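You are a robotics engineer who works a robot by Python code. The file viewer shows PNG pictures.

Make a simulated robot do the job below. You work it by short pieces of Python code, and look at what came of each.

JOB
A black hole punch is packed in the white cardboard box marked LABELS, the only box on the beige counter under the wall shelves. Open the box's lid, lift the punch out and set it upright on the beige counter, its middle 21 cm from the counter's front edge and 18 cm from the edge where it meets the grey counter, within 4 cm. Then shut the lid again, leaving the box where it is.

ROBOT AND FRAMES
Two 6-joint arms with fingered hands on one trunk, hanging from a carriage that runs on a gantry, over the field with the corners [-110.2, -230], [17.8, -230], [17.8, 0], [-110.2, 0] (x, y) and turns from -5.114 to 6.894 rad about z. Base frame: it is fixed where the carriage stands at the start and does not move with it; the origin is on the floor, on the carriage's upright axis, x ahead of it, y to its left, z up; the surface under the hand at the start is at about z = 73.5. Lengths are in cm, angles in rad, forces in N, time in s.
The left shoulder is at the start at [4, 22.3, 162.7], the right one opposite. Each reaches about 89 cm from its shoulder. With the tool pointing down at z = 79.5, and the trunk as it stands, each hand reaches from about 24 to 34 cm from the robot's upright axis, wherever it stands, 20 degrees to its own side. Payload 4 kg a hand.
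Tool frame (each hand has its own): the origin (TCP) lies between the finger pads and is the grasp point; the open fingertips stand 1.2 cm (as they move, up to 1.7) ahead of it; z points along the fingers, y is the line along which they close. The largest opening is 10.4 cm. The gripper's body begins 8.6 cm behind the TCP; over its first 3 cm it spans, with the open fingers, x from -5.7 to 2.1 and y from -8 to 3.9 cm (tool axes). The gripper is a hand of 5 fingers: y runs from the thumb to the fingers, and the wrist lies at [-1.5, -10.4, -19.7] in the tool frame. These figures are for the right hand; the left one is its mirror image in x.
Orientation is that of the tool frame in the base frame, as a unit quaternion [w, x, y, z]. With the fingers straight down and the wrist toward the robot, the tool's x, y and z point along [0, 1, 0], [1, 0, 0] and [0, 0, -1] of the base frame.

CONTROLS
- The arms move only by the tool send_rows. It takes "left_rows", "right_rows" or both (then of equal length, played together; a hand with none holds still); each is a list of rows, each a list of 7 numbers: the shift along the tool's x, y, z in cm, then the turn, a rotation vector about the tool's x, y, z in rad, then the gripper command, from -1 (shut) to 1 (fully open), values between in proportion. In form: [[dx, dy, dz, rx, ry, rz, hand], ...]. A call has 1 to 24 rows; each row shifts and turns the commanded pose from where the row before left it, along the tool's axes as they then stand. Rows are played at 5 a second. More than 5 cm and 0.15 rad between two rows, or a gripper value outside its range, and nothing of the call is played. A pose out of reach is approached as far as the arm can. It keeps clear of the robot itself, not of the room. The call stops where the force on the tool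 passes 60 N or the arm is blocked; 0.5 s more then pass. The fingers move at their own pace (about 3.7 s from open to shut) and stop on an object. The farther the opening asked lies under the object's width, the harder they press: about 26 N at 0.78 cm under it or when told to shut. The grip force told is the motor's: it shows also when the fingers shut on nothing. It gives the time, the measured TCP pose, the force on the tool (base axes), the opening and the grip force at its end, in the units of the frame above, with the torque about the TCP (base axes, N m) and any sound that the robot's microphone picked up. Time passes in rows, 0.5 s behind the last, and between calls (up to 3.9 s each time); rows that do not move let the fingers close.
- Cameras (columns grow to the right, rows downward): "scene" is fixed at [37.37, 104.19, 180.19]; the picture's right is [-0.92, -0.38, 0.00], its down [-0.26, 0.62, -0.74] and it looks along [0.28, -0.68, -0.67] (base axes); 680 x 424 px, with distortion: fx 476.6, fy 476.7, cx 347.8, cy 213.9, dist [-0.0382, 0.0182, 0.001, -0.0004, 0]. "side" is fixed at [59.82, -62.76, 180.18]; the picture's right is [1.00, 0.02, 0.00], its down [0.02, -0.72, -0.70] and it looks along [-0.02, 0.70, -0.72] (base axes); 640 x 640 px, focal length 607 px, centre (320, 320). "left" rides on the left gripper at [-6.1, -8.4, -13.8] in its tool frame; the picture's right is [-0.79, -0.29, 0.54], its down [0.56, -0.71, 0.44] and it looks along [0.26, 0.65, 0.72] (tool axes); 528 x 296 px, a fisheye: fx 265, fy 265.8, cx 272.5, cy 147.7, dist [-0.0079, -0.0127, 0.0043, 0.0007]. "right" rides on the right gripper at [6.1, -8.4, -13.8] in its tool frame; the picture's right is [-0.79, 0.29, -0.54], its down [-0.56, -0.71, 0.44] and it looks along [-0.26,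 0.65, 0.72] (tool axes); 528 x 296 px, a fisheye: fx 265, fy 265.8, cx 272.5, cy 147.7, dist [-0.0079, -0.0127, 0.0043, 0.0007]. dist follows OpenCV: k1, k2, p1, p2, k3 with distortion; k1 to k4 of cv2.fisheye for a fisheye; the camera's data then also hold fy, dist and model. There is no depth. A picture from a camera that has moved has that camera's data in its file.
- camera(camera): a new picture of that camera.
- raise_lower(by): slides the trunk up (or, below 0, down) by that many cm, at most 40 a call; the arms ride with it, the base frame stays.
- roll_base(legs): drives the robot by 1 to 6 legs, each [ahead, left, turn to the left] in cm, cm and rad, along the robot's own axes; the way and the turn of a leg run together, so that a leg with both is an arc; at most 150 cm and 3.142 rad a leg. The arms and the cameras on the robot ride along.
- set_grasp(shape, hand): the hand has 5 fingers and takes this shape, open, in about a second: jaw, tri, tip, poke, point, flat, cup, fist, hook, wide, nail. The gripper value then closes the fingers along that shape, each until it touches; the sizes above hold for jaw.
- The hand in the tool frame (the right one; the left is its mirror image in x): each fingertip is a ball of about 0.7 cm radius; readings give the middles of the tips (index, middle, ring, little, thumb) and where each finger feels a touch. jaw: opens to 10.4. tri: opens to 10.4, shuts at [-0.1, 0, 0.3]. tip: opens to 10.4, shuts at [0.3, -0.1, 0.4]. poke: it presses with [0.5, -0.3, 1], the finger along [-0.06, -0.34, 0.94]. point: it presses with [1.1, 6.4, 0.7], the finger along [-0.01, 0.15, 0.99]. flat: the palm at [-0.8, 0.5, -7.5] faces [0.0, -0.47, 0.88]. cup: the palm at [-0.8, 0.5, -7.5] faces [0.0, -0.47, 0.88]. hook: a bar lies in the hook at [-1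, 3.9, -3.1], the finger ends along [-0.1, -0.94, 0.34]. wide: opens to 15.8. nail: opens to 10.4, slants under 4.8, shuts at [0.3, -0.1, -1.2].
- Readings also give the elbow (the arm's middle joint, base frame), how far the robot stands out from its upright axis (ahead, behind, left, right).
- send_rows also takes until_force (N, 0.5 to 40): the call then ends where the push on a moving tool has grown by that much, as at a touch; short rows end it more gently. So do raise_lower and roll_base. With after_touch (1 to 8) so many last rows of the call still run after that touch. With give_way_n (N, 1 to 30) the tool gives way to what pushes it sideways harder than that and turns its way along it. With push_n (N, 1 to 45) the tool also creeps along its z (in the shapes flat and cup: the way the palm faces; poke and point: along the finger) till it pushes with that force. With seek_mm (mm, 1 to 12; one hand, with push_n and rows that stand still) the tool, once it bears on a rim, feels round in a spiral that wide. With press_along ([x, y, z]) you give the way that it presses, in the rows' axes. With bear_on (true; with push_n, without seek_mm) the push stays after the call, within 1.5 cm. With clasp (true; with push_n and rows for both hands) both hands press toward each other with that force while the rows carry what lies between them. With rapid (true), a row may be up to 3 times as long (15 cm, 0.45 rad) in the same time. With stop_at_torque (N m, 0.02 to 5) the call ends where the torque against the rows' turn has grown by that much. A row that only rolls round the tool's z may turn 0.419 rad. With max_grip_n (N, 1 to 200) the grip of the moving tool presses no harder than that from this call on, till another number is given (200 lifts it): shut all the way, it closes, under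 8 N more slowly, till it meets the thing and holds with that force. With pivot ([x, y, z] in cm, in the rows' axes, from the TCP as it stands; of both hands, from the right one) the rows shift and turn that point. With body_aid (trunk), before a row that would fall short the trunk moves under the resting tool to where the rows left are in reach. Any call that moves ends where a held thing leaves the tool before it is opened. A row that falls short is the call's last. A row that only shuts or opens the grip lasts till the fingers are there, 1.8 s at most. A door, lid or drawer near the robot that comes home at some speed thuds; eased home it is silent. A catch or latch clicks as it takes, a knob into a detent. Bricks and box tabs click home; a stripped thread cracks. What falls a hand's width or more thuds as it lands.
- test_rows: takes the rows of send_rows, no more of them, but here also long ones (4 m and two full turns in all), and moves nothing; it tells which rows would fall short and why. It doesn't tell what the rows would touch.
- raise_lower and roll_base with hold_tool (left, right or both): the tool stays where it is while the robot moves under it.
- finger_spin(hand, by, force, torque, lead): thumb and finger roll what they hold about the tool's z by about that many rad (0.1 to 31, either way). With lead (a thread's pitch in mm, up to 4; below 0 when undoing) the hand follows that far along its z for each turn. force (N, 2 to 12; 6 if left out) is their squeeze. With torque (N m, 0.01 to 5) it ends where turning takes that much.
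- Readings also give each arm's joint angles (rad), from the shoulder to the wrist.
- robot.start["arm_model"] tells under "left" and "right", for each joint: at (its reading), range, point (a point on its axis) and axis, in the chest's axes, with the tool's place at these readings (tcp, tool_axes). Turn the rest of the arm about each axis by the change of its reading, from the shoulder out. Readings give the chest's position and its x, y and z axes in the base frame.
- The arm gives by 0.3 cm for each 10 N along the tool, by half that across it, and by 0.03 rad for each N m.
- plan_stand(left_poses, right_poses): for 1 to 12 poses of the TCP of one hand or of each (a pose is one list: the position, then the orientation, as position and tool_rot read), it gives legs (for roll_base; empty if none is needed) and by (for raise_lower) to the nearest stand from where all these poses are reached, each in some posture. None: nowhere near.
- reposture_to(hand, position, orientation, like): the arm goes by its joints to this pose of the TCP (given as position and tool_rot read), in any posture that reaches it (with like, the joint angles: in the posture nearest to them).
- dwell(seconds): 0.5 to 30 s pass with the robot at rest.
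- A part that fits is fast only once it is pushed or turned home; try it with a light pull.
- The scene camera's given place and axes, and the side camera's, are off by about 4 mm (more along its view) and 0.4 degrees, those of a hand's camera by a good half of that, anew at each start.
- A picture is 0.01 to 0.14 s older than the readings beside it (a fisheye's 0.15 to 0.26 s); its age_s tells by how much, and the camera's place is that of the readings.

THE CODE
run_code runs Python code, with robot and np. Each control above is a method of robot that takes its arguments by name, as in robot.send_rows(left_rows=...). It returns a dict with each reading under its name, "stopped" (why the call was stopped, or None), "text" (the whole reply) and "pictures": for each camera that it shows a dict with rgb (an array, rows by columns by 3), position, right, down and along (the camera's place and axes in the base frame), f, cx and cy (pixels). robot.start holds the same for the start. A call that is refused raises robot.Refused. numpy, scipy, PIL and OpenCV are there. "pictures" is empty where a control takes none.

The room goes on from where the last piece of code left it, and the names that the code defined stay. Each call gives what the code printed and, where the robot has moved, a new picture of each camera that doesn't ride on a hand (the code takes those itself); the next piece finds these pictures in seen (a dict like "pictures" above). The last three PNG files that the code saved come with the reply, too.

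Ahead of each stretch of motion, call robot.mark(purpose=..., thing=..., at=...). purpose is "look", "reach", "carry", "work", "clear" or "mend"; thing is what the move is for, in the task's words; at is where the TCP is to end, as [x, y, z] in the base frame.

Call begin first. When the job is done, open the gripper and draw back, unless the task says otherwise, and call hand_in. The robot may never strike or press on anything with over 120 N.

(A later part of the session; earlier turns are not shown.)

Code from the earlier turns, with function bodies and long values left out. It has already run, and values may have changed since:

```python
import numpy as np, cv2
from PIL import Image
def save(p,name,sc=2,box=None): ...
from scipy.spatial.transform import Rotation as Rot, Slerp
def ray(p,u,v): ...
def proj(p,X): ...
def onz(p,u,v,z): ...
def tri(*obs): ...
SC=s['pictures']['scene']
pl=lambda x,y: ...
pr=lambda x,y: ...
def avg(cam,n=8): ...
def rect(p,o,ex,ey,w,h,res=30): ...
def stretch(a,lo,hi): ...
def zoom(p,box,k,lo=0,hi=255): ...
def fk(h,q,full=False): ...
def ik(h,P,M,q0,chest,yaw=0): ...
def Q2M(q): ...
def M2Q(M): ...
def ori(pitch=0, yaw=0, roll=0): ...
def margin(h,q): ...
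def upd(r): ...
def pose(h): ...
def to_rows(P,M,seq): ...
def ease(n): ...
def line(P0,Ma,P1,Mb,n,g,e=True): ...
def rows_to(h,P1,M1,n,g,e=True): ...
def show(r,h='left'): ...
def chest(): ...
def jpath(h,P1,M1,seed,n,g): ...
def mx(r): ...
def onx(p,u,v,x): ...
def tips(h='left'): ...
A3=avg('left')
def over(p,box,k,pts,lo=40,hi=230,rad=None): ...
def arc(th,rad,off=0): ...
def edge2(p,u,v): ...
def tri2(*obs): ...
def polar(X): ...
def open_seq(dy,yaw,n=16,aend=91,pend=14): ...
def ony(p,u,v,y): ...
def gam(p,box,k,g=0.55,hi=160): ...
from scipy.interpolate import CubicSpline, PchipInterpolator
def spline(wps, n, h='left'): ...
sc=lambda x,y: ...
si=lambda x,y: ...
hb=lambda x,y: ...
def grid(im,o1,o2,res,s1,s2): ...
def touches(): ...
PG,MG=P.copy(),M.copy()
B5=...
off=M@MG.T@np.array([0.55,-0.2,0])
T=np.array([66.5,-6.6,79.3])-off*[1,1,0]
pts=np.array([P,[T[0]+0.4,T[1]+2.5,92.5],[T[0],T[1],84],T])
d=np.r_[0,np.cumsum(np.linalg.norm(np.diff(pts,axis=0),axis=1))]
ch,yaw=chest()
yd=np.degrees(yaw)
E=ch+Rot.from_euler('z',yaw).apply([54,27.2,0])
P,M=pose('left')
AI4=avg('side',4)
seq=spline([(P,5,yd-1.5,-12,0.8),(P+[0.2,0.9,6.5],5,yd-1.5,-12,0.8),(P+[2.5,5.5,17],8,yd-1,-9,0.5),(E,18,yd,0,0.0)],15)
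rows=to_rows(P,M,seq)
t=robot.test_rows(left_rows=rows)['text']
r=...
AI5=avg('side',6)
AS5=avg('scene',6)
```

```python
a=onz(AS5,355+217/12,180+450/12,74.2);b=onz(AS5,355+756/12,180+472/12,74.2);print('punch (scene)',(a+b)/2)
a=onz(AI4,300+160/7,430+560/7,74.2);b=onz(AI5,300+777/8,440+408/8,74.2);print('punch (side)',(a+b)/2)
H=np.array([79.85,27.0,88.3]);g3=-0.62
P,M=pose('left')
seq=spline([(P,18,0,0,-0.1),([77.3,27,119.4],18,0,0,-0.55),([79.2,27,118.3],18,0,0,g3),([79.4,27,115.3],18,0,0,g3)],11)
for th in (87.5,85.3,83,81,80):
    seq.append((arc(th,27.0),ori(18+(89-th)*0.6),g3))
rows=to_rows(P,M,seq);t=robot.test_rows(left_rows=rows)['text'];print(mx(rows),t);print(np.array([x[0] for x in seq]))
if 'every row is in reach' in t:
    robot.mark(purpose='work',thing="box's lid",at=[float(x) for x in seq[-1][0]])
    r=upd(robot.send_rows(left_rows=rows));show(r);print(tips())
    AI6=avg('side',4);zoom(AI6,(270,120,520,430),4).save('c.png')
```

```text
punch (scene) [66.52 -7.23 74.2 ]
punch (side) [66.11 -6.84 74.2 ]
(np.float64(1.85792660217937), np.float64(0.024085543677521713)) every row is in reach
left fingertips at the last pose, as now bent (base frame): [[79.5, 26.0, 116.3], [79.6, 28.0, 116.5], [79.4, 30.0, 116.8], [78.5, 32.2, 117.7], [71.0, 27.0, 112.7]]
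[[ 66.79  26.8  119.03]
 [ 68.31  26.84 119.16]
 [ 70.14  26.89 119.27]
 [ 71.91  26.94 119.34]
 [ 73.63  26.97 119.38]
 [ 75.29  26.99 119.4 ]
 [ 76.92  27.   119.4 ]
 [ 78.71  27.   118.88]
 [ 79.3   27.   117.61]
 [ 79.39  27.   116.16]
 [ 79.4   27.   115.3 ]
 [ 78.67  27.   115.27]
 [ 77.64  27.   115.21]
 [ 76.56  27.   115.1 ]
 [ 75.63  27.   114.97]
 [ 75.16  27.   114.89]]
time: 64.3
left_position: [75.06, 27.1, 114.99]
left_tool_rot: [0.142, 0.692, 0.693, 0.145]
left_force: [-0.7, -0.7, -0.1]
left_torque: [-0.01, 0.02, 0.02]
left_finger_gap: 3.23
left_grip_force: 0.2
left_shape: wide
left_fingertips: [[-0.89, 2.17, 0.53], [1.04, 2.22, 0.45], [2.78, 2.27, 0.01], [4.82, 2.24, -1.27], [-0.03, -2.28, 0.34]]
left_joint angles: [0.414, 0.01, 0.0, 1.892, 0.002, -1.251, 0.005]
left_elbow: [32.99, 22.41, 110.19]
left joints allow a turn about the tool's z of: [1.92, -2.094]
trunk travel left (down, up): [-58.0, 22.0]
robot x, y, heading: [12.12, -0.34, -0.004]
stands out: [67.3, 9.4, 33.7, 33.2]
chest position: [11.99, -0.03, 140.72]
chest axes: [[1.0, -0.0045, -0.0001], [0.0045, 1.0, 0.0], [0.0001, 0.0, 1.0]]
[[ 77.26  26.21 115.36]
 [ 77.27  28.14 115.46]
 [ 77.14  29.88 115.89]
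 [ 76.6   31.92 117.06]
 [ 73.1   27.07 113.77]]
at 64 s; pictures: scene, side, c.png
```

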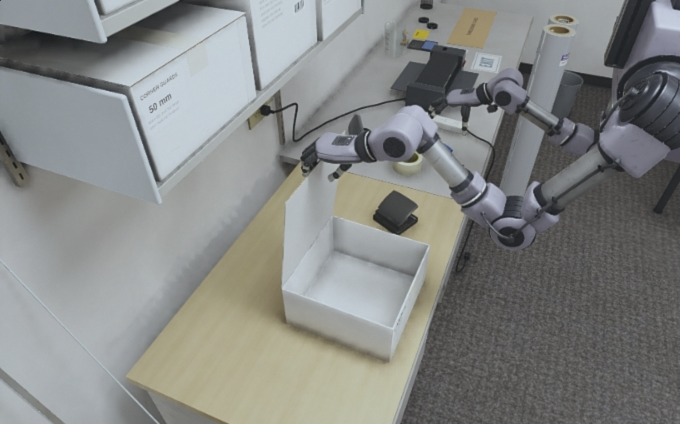

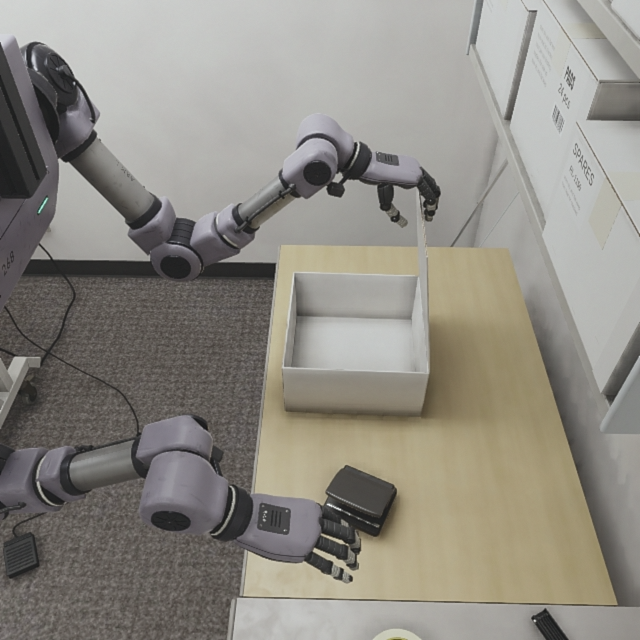

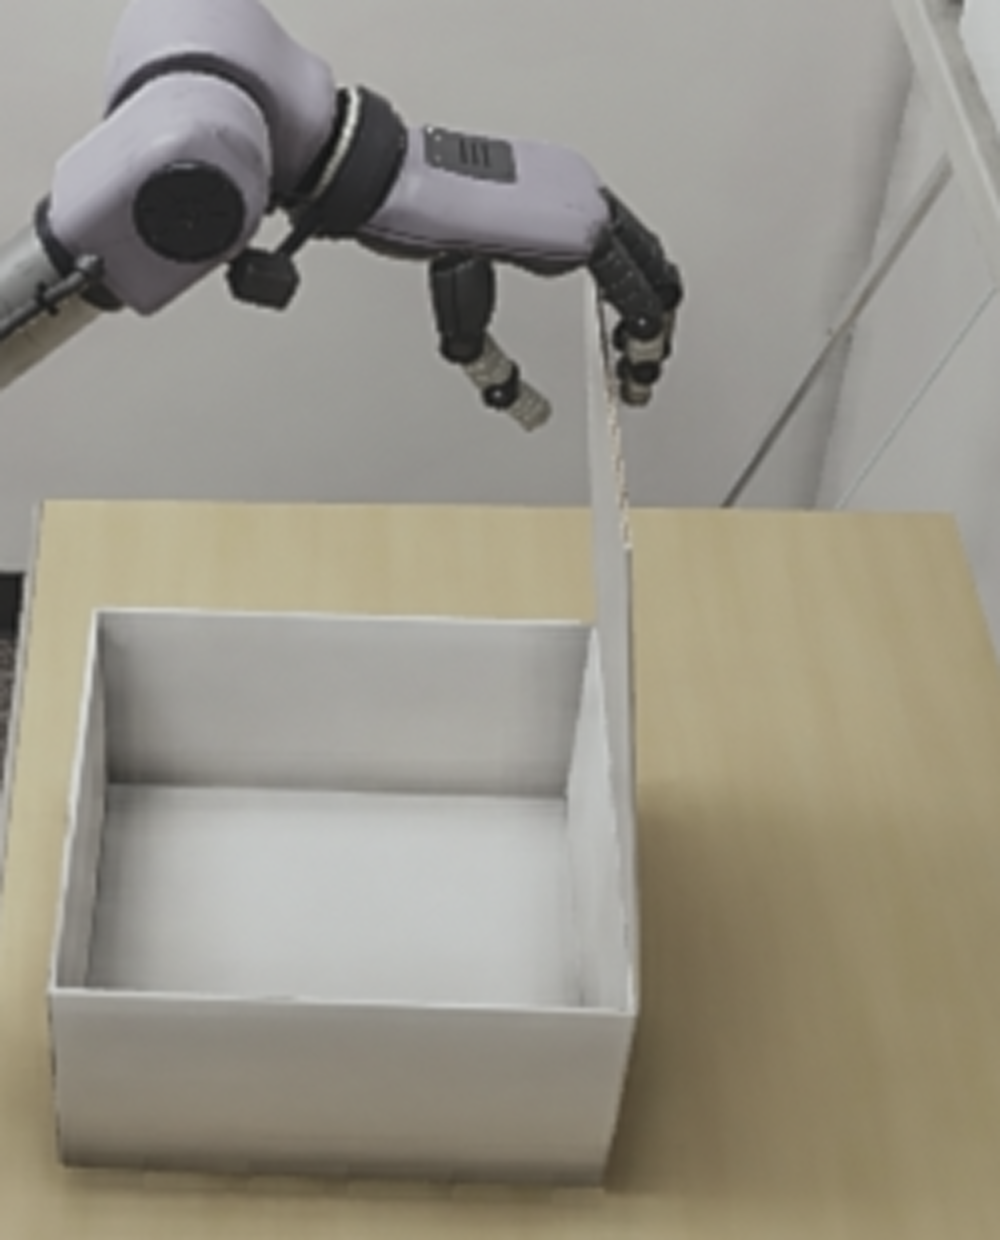

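```python
P,M=pose('left');a0,rr0=polar(P)
def close_seq(dy,yaw,n=16):
    seq=[]
    for i,t in enumerate(ease(n)):
        k=min(1,(i+1)/4)
        seq.append((arc(a0+(13-a0)*t,rr0+(27.1-rr0)*t)+[0,0.1+dy*k,0],ori(23.4+(70-23.4)*t,yaw*k),g3))
    return seq
dys=np.arange(-1.2,1.21,0.1)
ok=np.array(['every row' in robot.test_rows(left_rows=to_rows(P,M,close_seq(dy,-0.25)))['text'] for dy in dys])
print(''.join('o' if o else '.' for o in ok))
best=(0,0)
i=0
while i<len(ok):
    j=i
    while j<len(ok) and ok[j]: j+=1
    if j-i>best[1]-best[0]: best=(i,j)
    i=j+1
if best[1]-best[0]>=4:
    dy=dys[best[0]:best[1]].mean();print(dy)
    seq=close_seq(dy,-0.25);rows=to_rows(P,M,seq)
    if 'every row' in robot.test_rows(left_rows=rows)['text']:
        robot.mark(purpose='work',thing="box's lid",at=[float(x) for x in seq[-1][0]])
        r=upd(robot.send_rows(left_rows=rows));show(r);print(tips())
        AI6=avg('side',4);zoom(AI6,(220,230,460,430),4).save('c.png')
        C1=avg('left',4);save(C1,'a.png',2.5)
```

```text
..........ooooo..........
1.1102230246251565e-15
time: 67.9
left_position: [53.56, 27.04, 94.39]
left_tool_rot: [0.408, 0.58, 0.577, 0.405]
left_force: [-0.1, 0.3, 0.0]
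left_torque: [0.0, -0.01, -0.03]
left_finger_gap: 3.24
left_grip_force: 0.0
left_shape: wide
left_fingertips: [[-0.89, 2.17, 0.53], [1.04, 2.22, 0.45], [2.78, 2.27, 0.01], [4.82, 2.24, -1.27], [0.02, -2.35, 0.32]]
left_joint angles: [-0.407, 0.005, 0.0, 1.51, 0.005, 0.766, 0.0]
left_elbow: [5.37, 22.41, 107.97]
left joints allow a turn about the tool's z of: [3.142, -2.443]
trunk travel left (down, up): [-58.0, 22.0]
robot x, y, heading: [12.12, -0.34, -0.004]
stands out: [53.0, 13.3, 33.5, 33.2]
chest position: [12.0, -0.03, 140.72]
chest axes: [[1.0, -0.0045, 0.0], [0.0045, 1.0, 0.0], [0.0, 0.0, 1.0]]
[[54.79 26.14 96.25]
 [54.74 28.08 96.33]
 [54.36 29.82 96.52]
 [53.15 31.87 96.92]
 [53.06 27.06 92.07]]
at 68 s; pictures: scene, side, c.png, a.png
```

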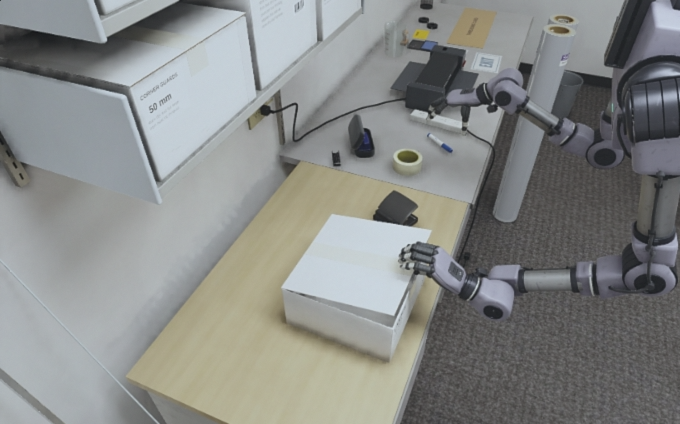

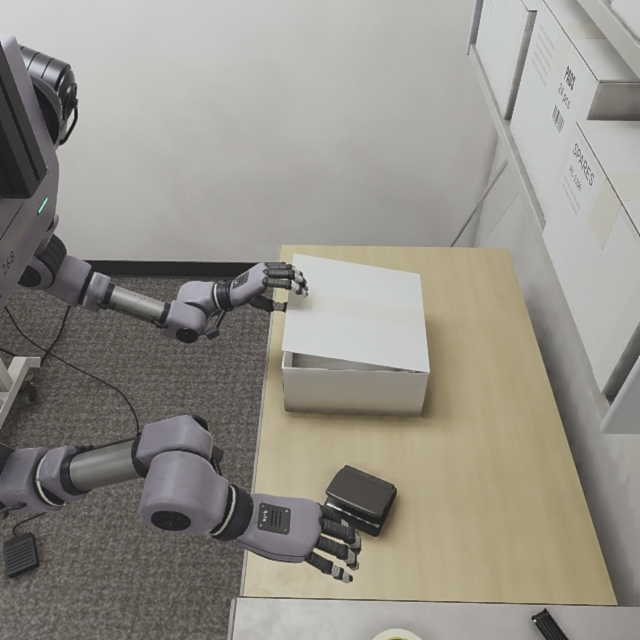

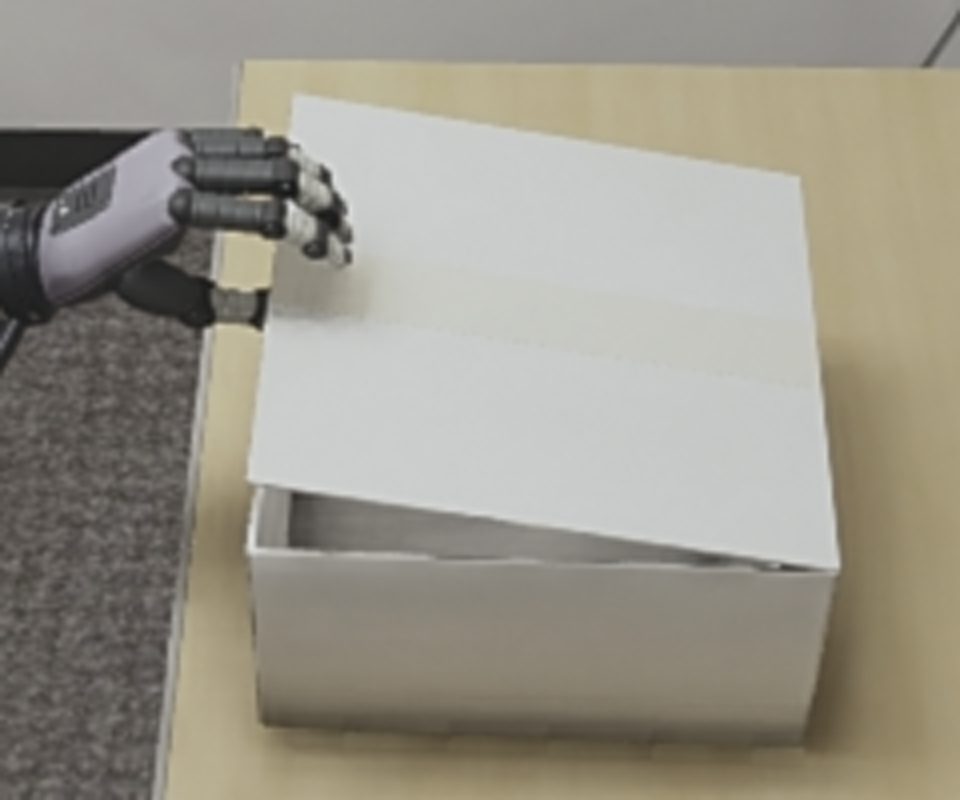

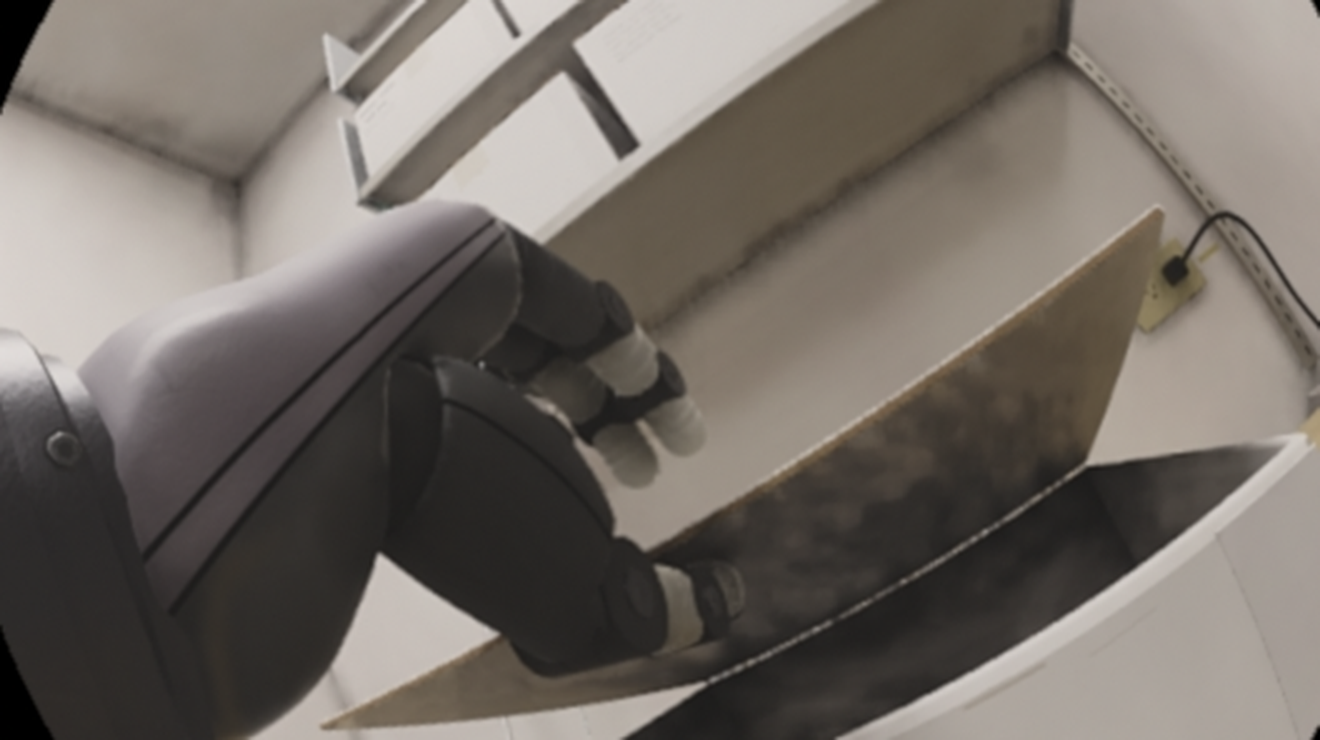

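```python
P,M=pose('left');t0=tips()[4]
seq=[(P+np.array([x-t0[0],0,z-t0[2]]),M,g3) for x,z in [(52.8,91.7),(52.3,91.1),(51.7,90.4),(51.15,89.75),(50.7,89.25),(50.35,88.85),(50.05,88.5),(49.75,88.25),(49.3,88.1),(48.7,88.05)]]
robot.mark(purpose='work',thing="box's lid",at=[float(x) for x in seq[-1][0]])
r=upd(robot.send_rows(left_rows=to_rows(P,M,seq)));show(r);print(tips())
C2=avg('left',6);save(C2,'a.png',2.5)
Image.fromarray(np.vstack([stretch(rect(A3,[51.1,35,92],[0,-1,0],[0,0,-1],25,8,45),40,220),stretch(rect(C2,[51.0,35.7,92],[-0.028,-1,0],[0,0,-1],25,8,45),40,220)])).save('c.png')
```

```text
time: 70.4
left_position: [49.19, 27.11, 90.36]
left_tool_rot: [0.406, 0.58, 0.579, 0.404]
left_force: [0.2, 0.2, -0.5]
left_torque: [0.0, 0.0, 0.01]
left_finger_gap: 3.24
left_grip_force: 0.0
left_shape: wide
left_fingertips: [[-0.89, 2.17, 0.53], [1.04, 2.22, 0.45], [2.78, 2.27, 0.01], [4.82, 2.24, -1.27], [0.02, -2.35, 0.32]]
left_joint angles: [-0.436, 0.005, 0.0, 1.361, 0.005, 0.942, 0.002]
left_elbow: [4.31, 22.12, 108.36]
left joints allow a turn about the tool's z of: [3.142, -0.873]
trunk travel left (down, up): [-58.0, 22.0]
robot x, y, heading: [12.12, -0.34, -0.004]
stands out: [53.0, 14.6, 33.5, 33.2]
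chest position: [12.0, -0.02, 140.72]
chest axes: [[1.0, -0.0045, 0.0001], [0.0045, 1.0, 0.0], [-0.0001, 0.0, 1.0]]
heard: thud
[[50.43 26.22 92.22]
 [50.38 28.15 92.29]
 [49.99 29.89 92.48]
 [48.78 31.93 92.89]
 [48.68 27.13 88.04]]
at 70 s; pictures: scene, side, a.png, c.png
```

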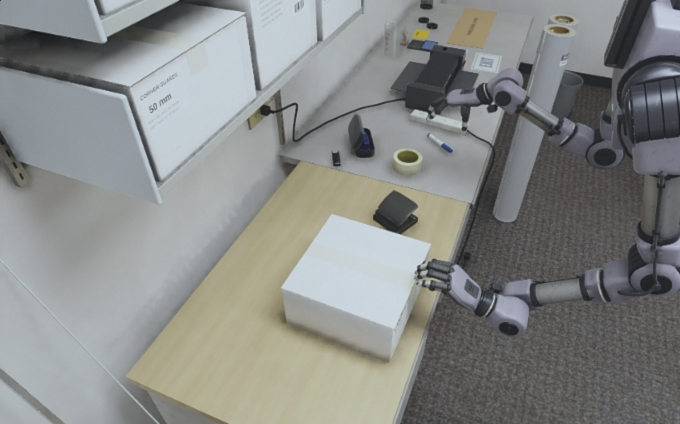

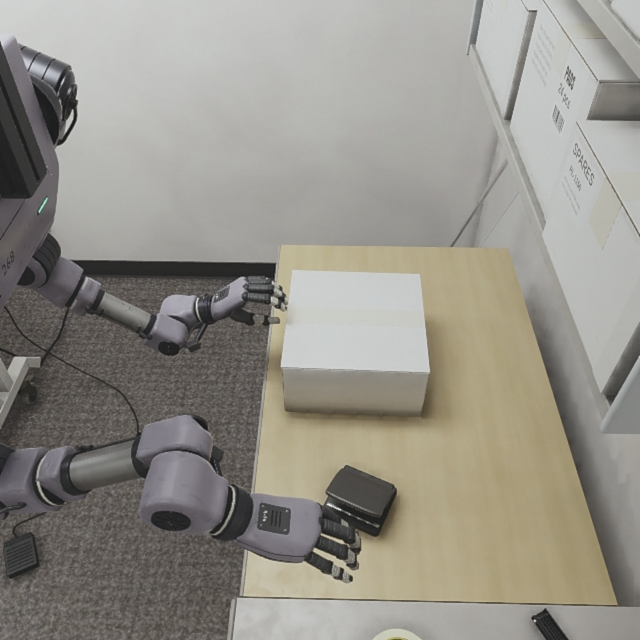

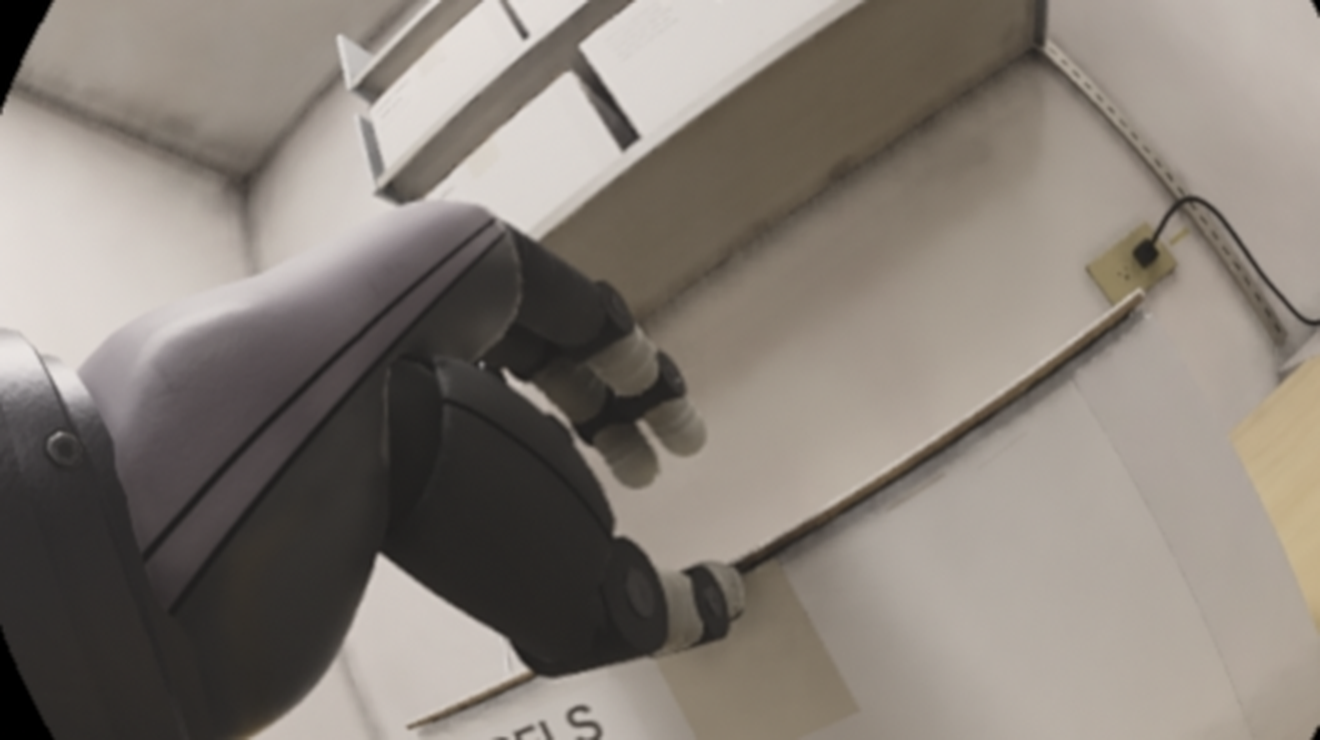

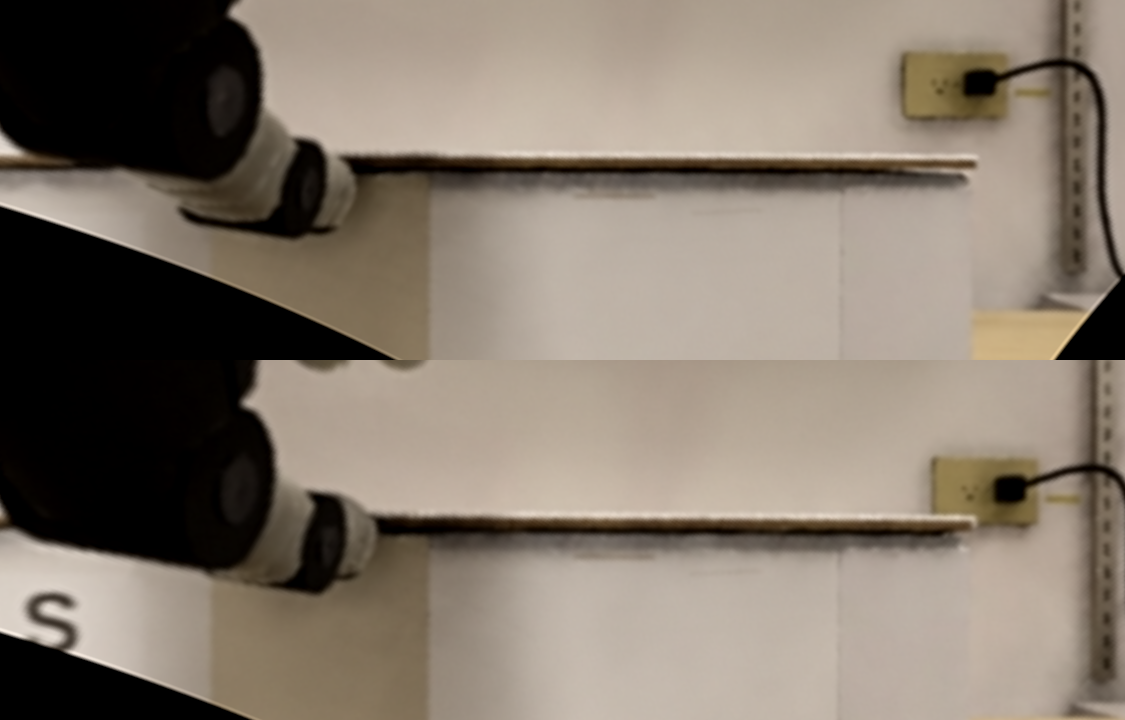

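```python
rows=rows_to('left',[37,27.1,91],ori(65),12,1);t=robot.test_rows(left_rows=rows)['text'];print(t)
if 'every row' in t:
    robot.mark(purpose='clear',thing="box's lid",at=[37,27.1,91])
    r=upd(robot.send_rows(left_rows=rows));print(r['text'])
AI7=avg('side',6);AS7=avg('scene',6)
zoom(AI7,(270,255,450,435),6).save('a.png');zoom(AS7,(260,190,460,380),5).save('b.png')
d=np.abs(np.asarray(AS7['rgb'],float)-np.asarray(SC['rgb'],float)).max(2)
Image.fromarray(stretch(d,8,70)).resize((1360,848)).save('c.png')
```

```text
every row is in reach
left fingertips at the last pose, as now bent (base frame): [[38.3, 26.3, 92.7], [38.3, 28.1, 92.7], [38.0, 29.9, 93.0], [36.9, 31.9, 93.5], [36.3, 27.1, 88.6]]
time: 73.2
left_position: [36.95, 27.14, 90.8]
left_tool_rot: [0.384, 0.595, 0.595, 0.38]
left_force: [-0.1, 0.6, -0.2]
left_torque: [0.0, -0.02, -0.01]
left_finger_gap: 15.74
left_grip_force: 0.0
left_shape: wide
left_fingertips: [[-1.38, 8.47, -1.71], [0.96, 8.5, -1.59], [3.4, 8.65, -1.95], [5.96, 7.83, -4.0], [0.04, -8.52, -1.52]]
left_joint angles: [-0.745, 0.003, 0.0, 1.538, 0.007, 0.997, 0.002]
left_elbow: [-5.08, 22.26, 113.44]
right_position: [57.88, -27.32, 99.95]
right_tool_rot: [0.092, 0.702, 0.7, 0.093]
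right_force: [-0.1, 0.5, 0.0]
right_torque: [-0.01, 0.0, 0.03]
right_finger_gap: 10.38
right_grip_force: 0.0
right_shape: jaw
right_fingertips: [[1.12, 5.79, 0.27], [-1.01, 5.9, 0.41], [-3.09, 5.94, 0.01], [-5.55, 5.58, -1.72], [-0.01, -5.94, 0.19]]
right_joint angles: [-0.162, -0.003, 0.0, 2.161, 0.0, -1.091, -0.002]
right_elbow: [13.31, -22.1, 106.27]
left joints allow a turn about the tool's z of: [2.269, -0.524]
trunk travel left (down, up): [-58.0, 22.0]
robot x, y, heading: [12.12, -0.34, -0.004]
stands out: [53.0, 24.0, 34.1, 33.2]
chest position: [11.99, -0.03, 140.72]
chest axes: [[1.0, -0.0045, -0.0001], [0.0045, 1.0, 0.0], [0.0001, 0.0, 1.0]]
at 73 s; pictures: scene, side, a.png, b.png, c.png
```

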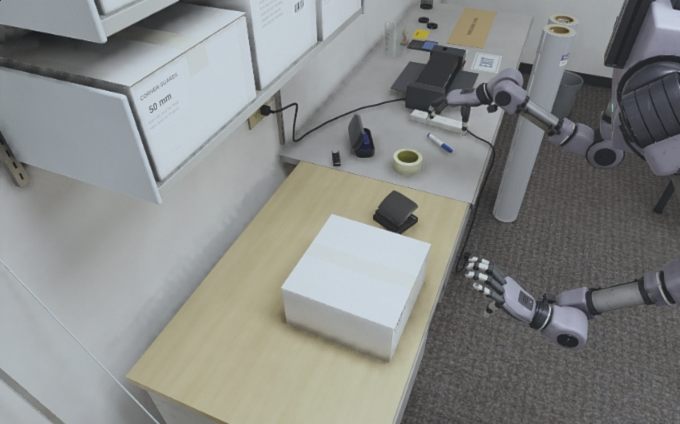

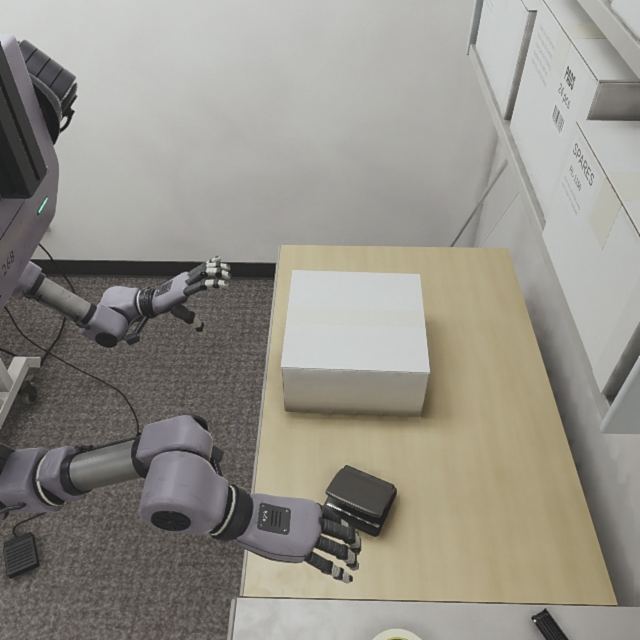

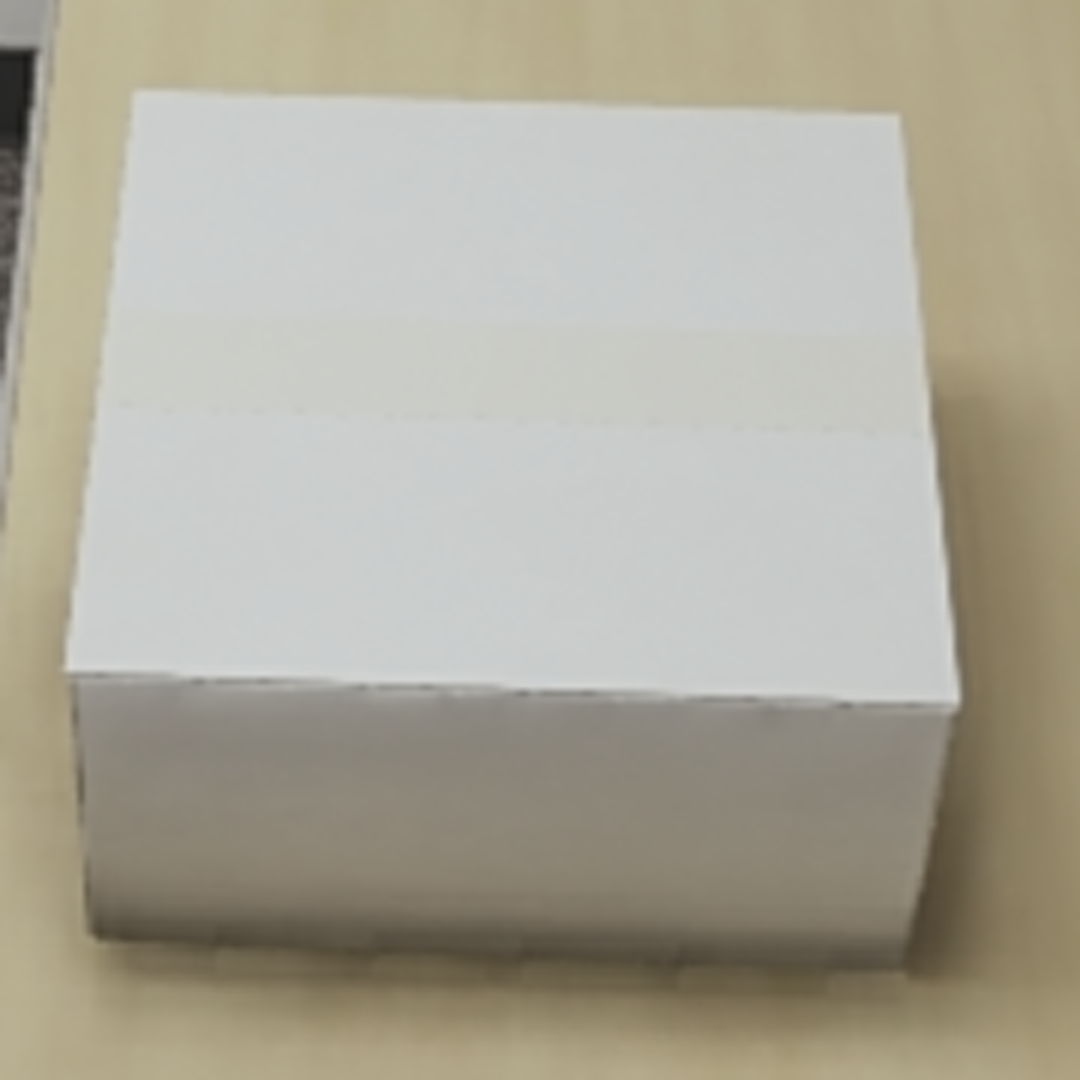

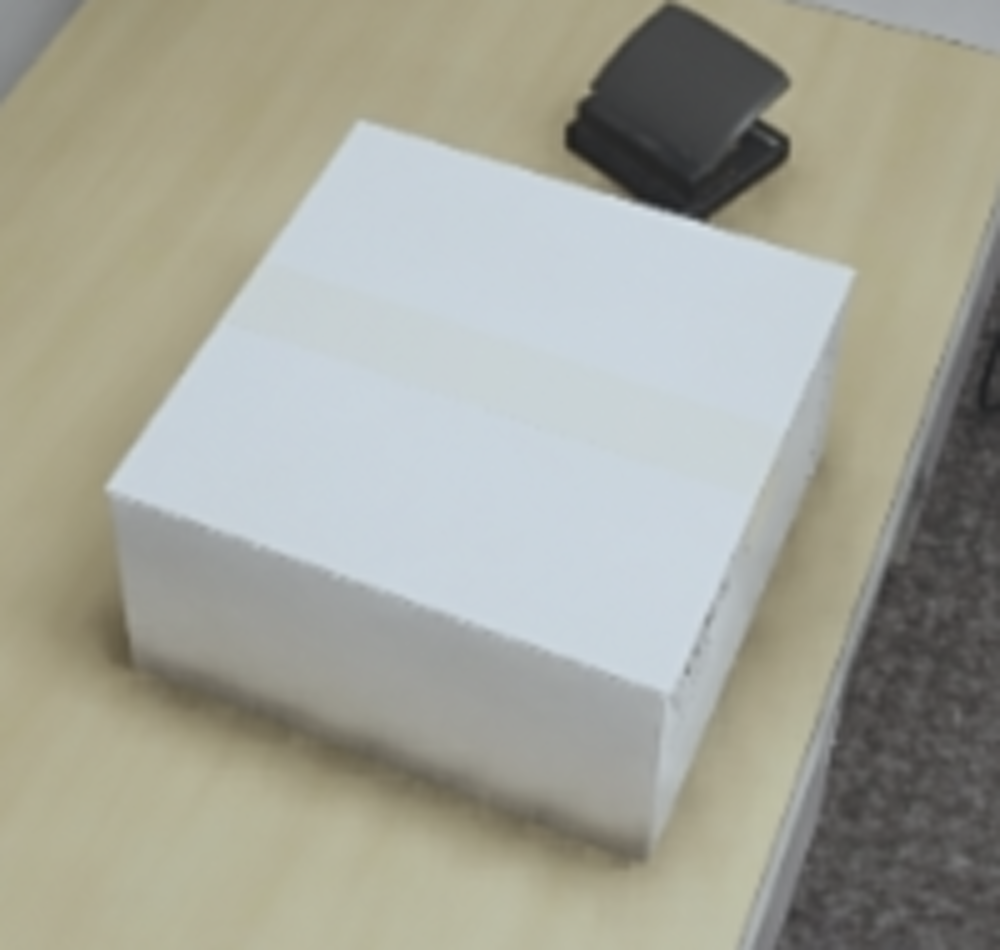

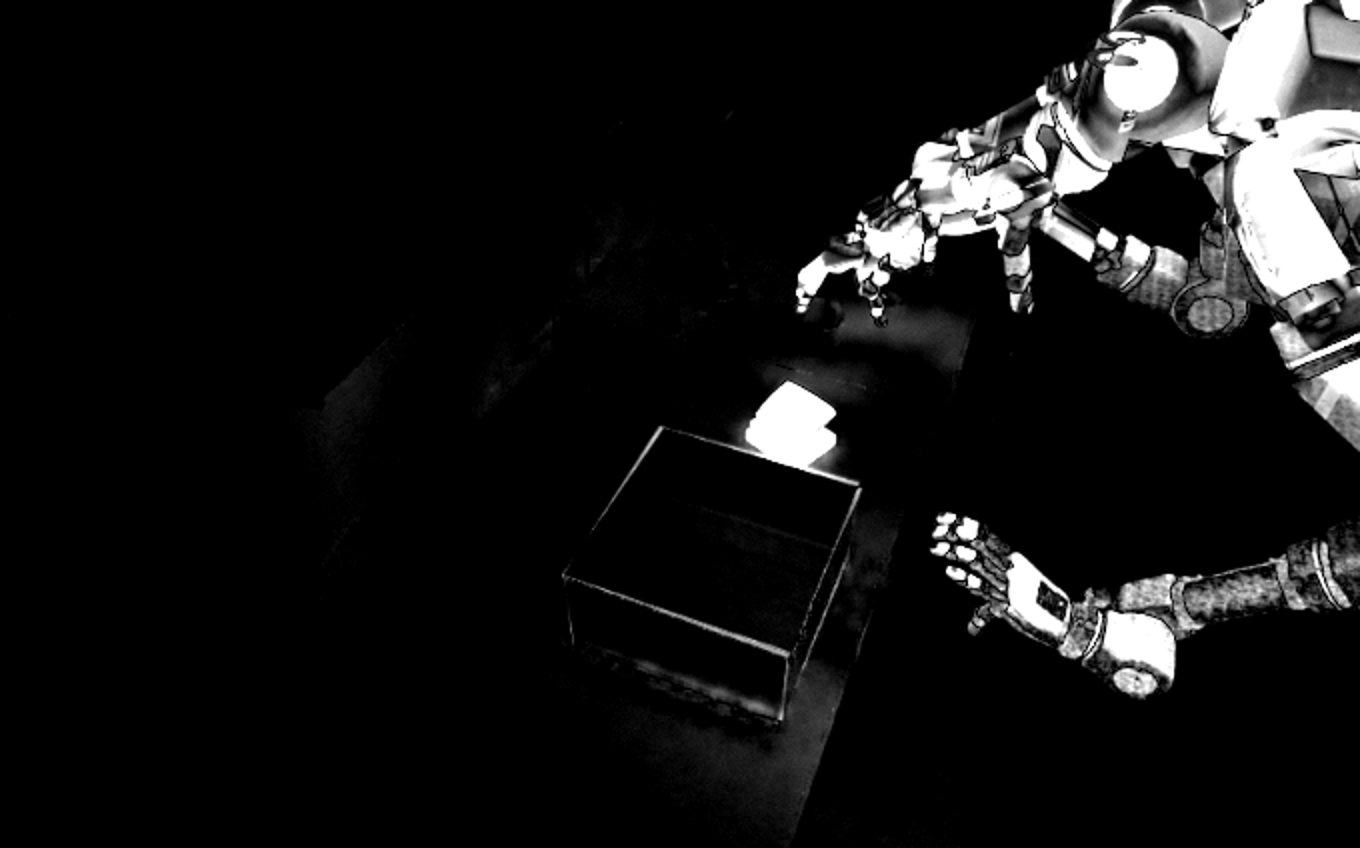

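Request:
hand_in()

```text
Handed in.
```

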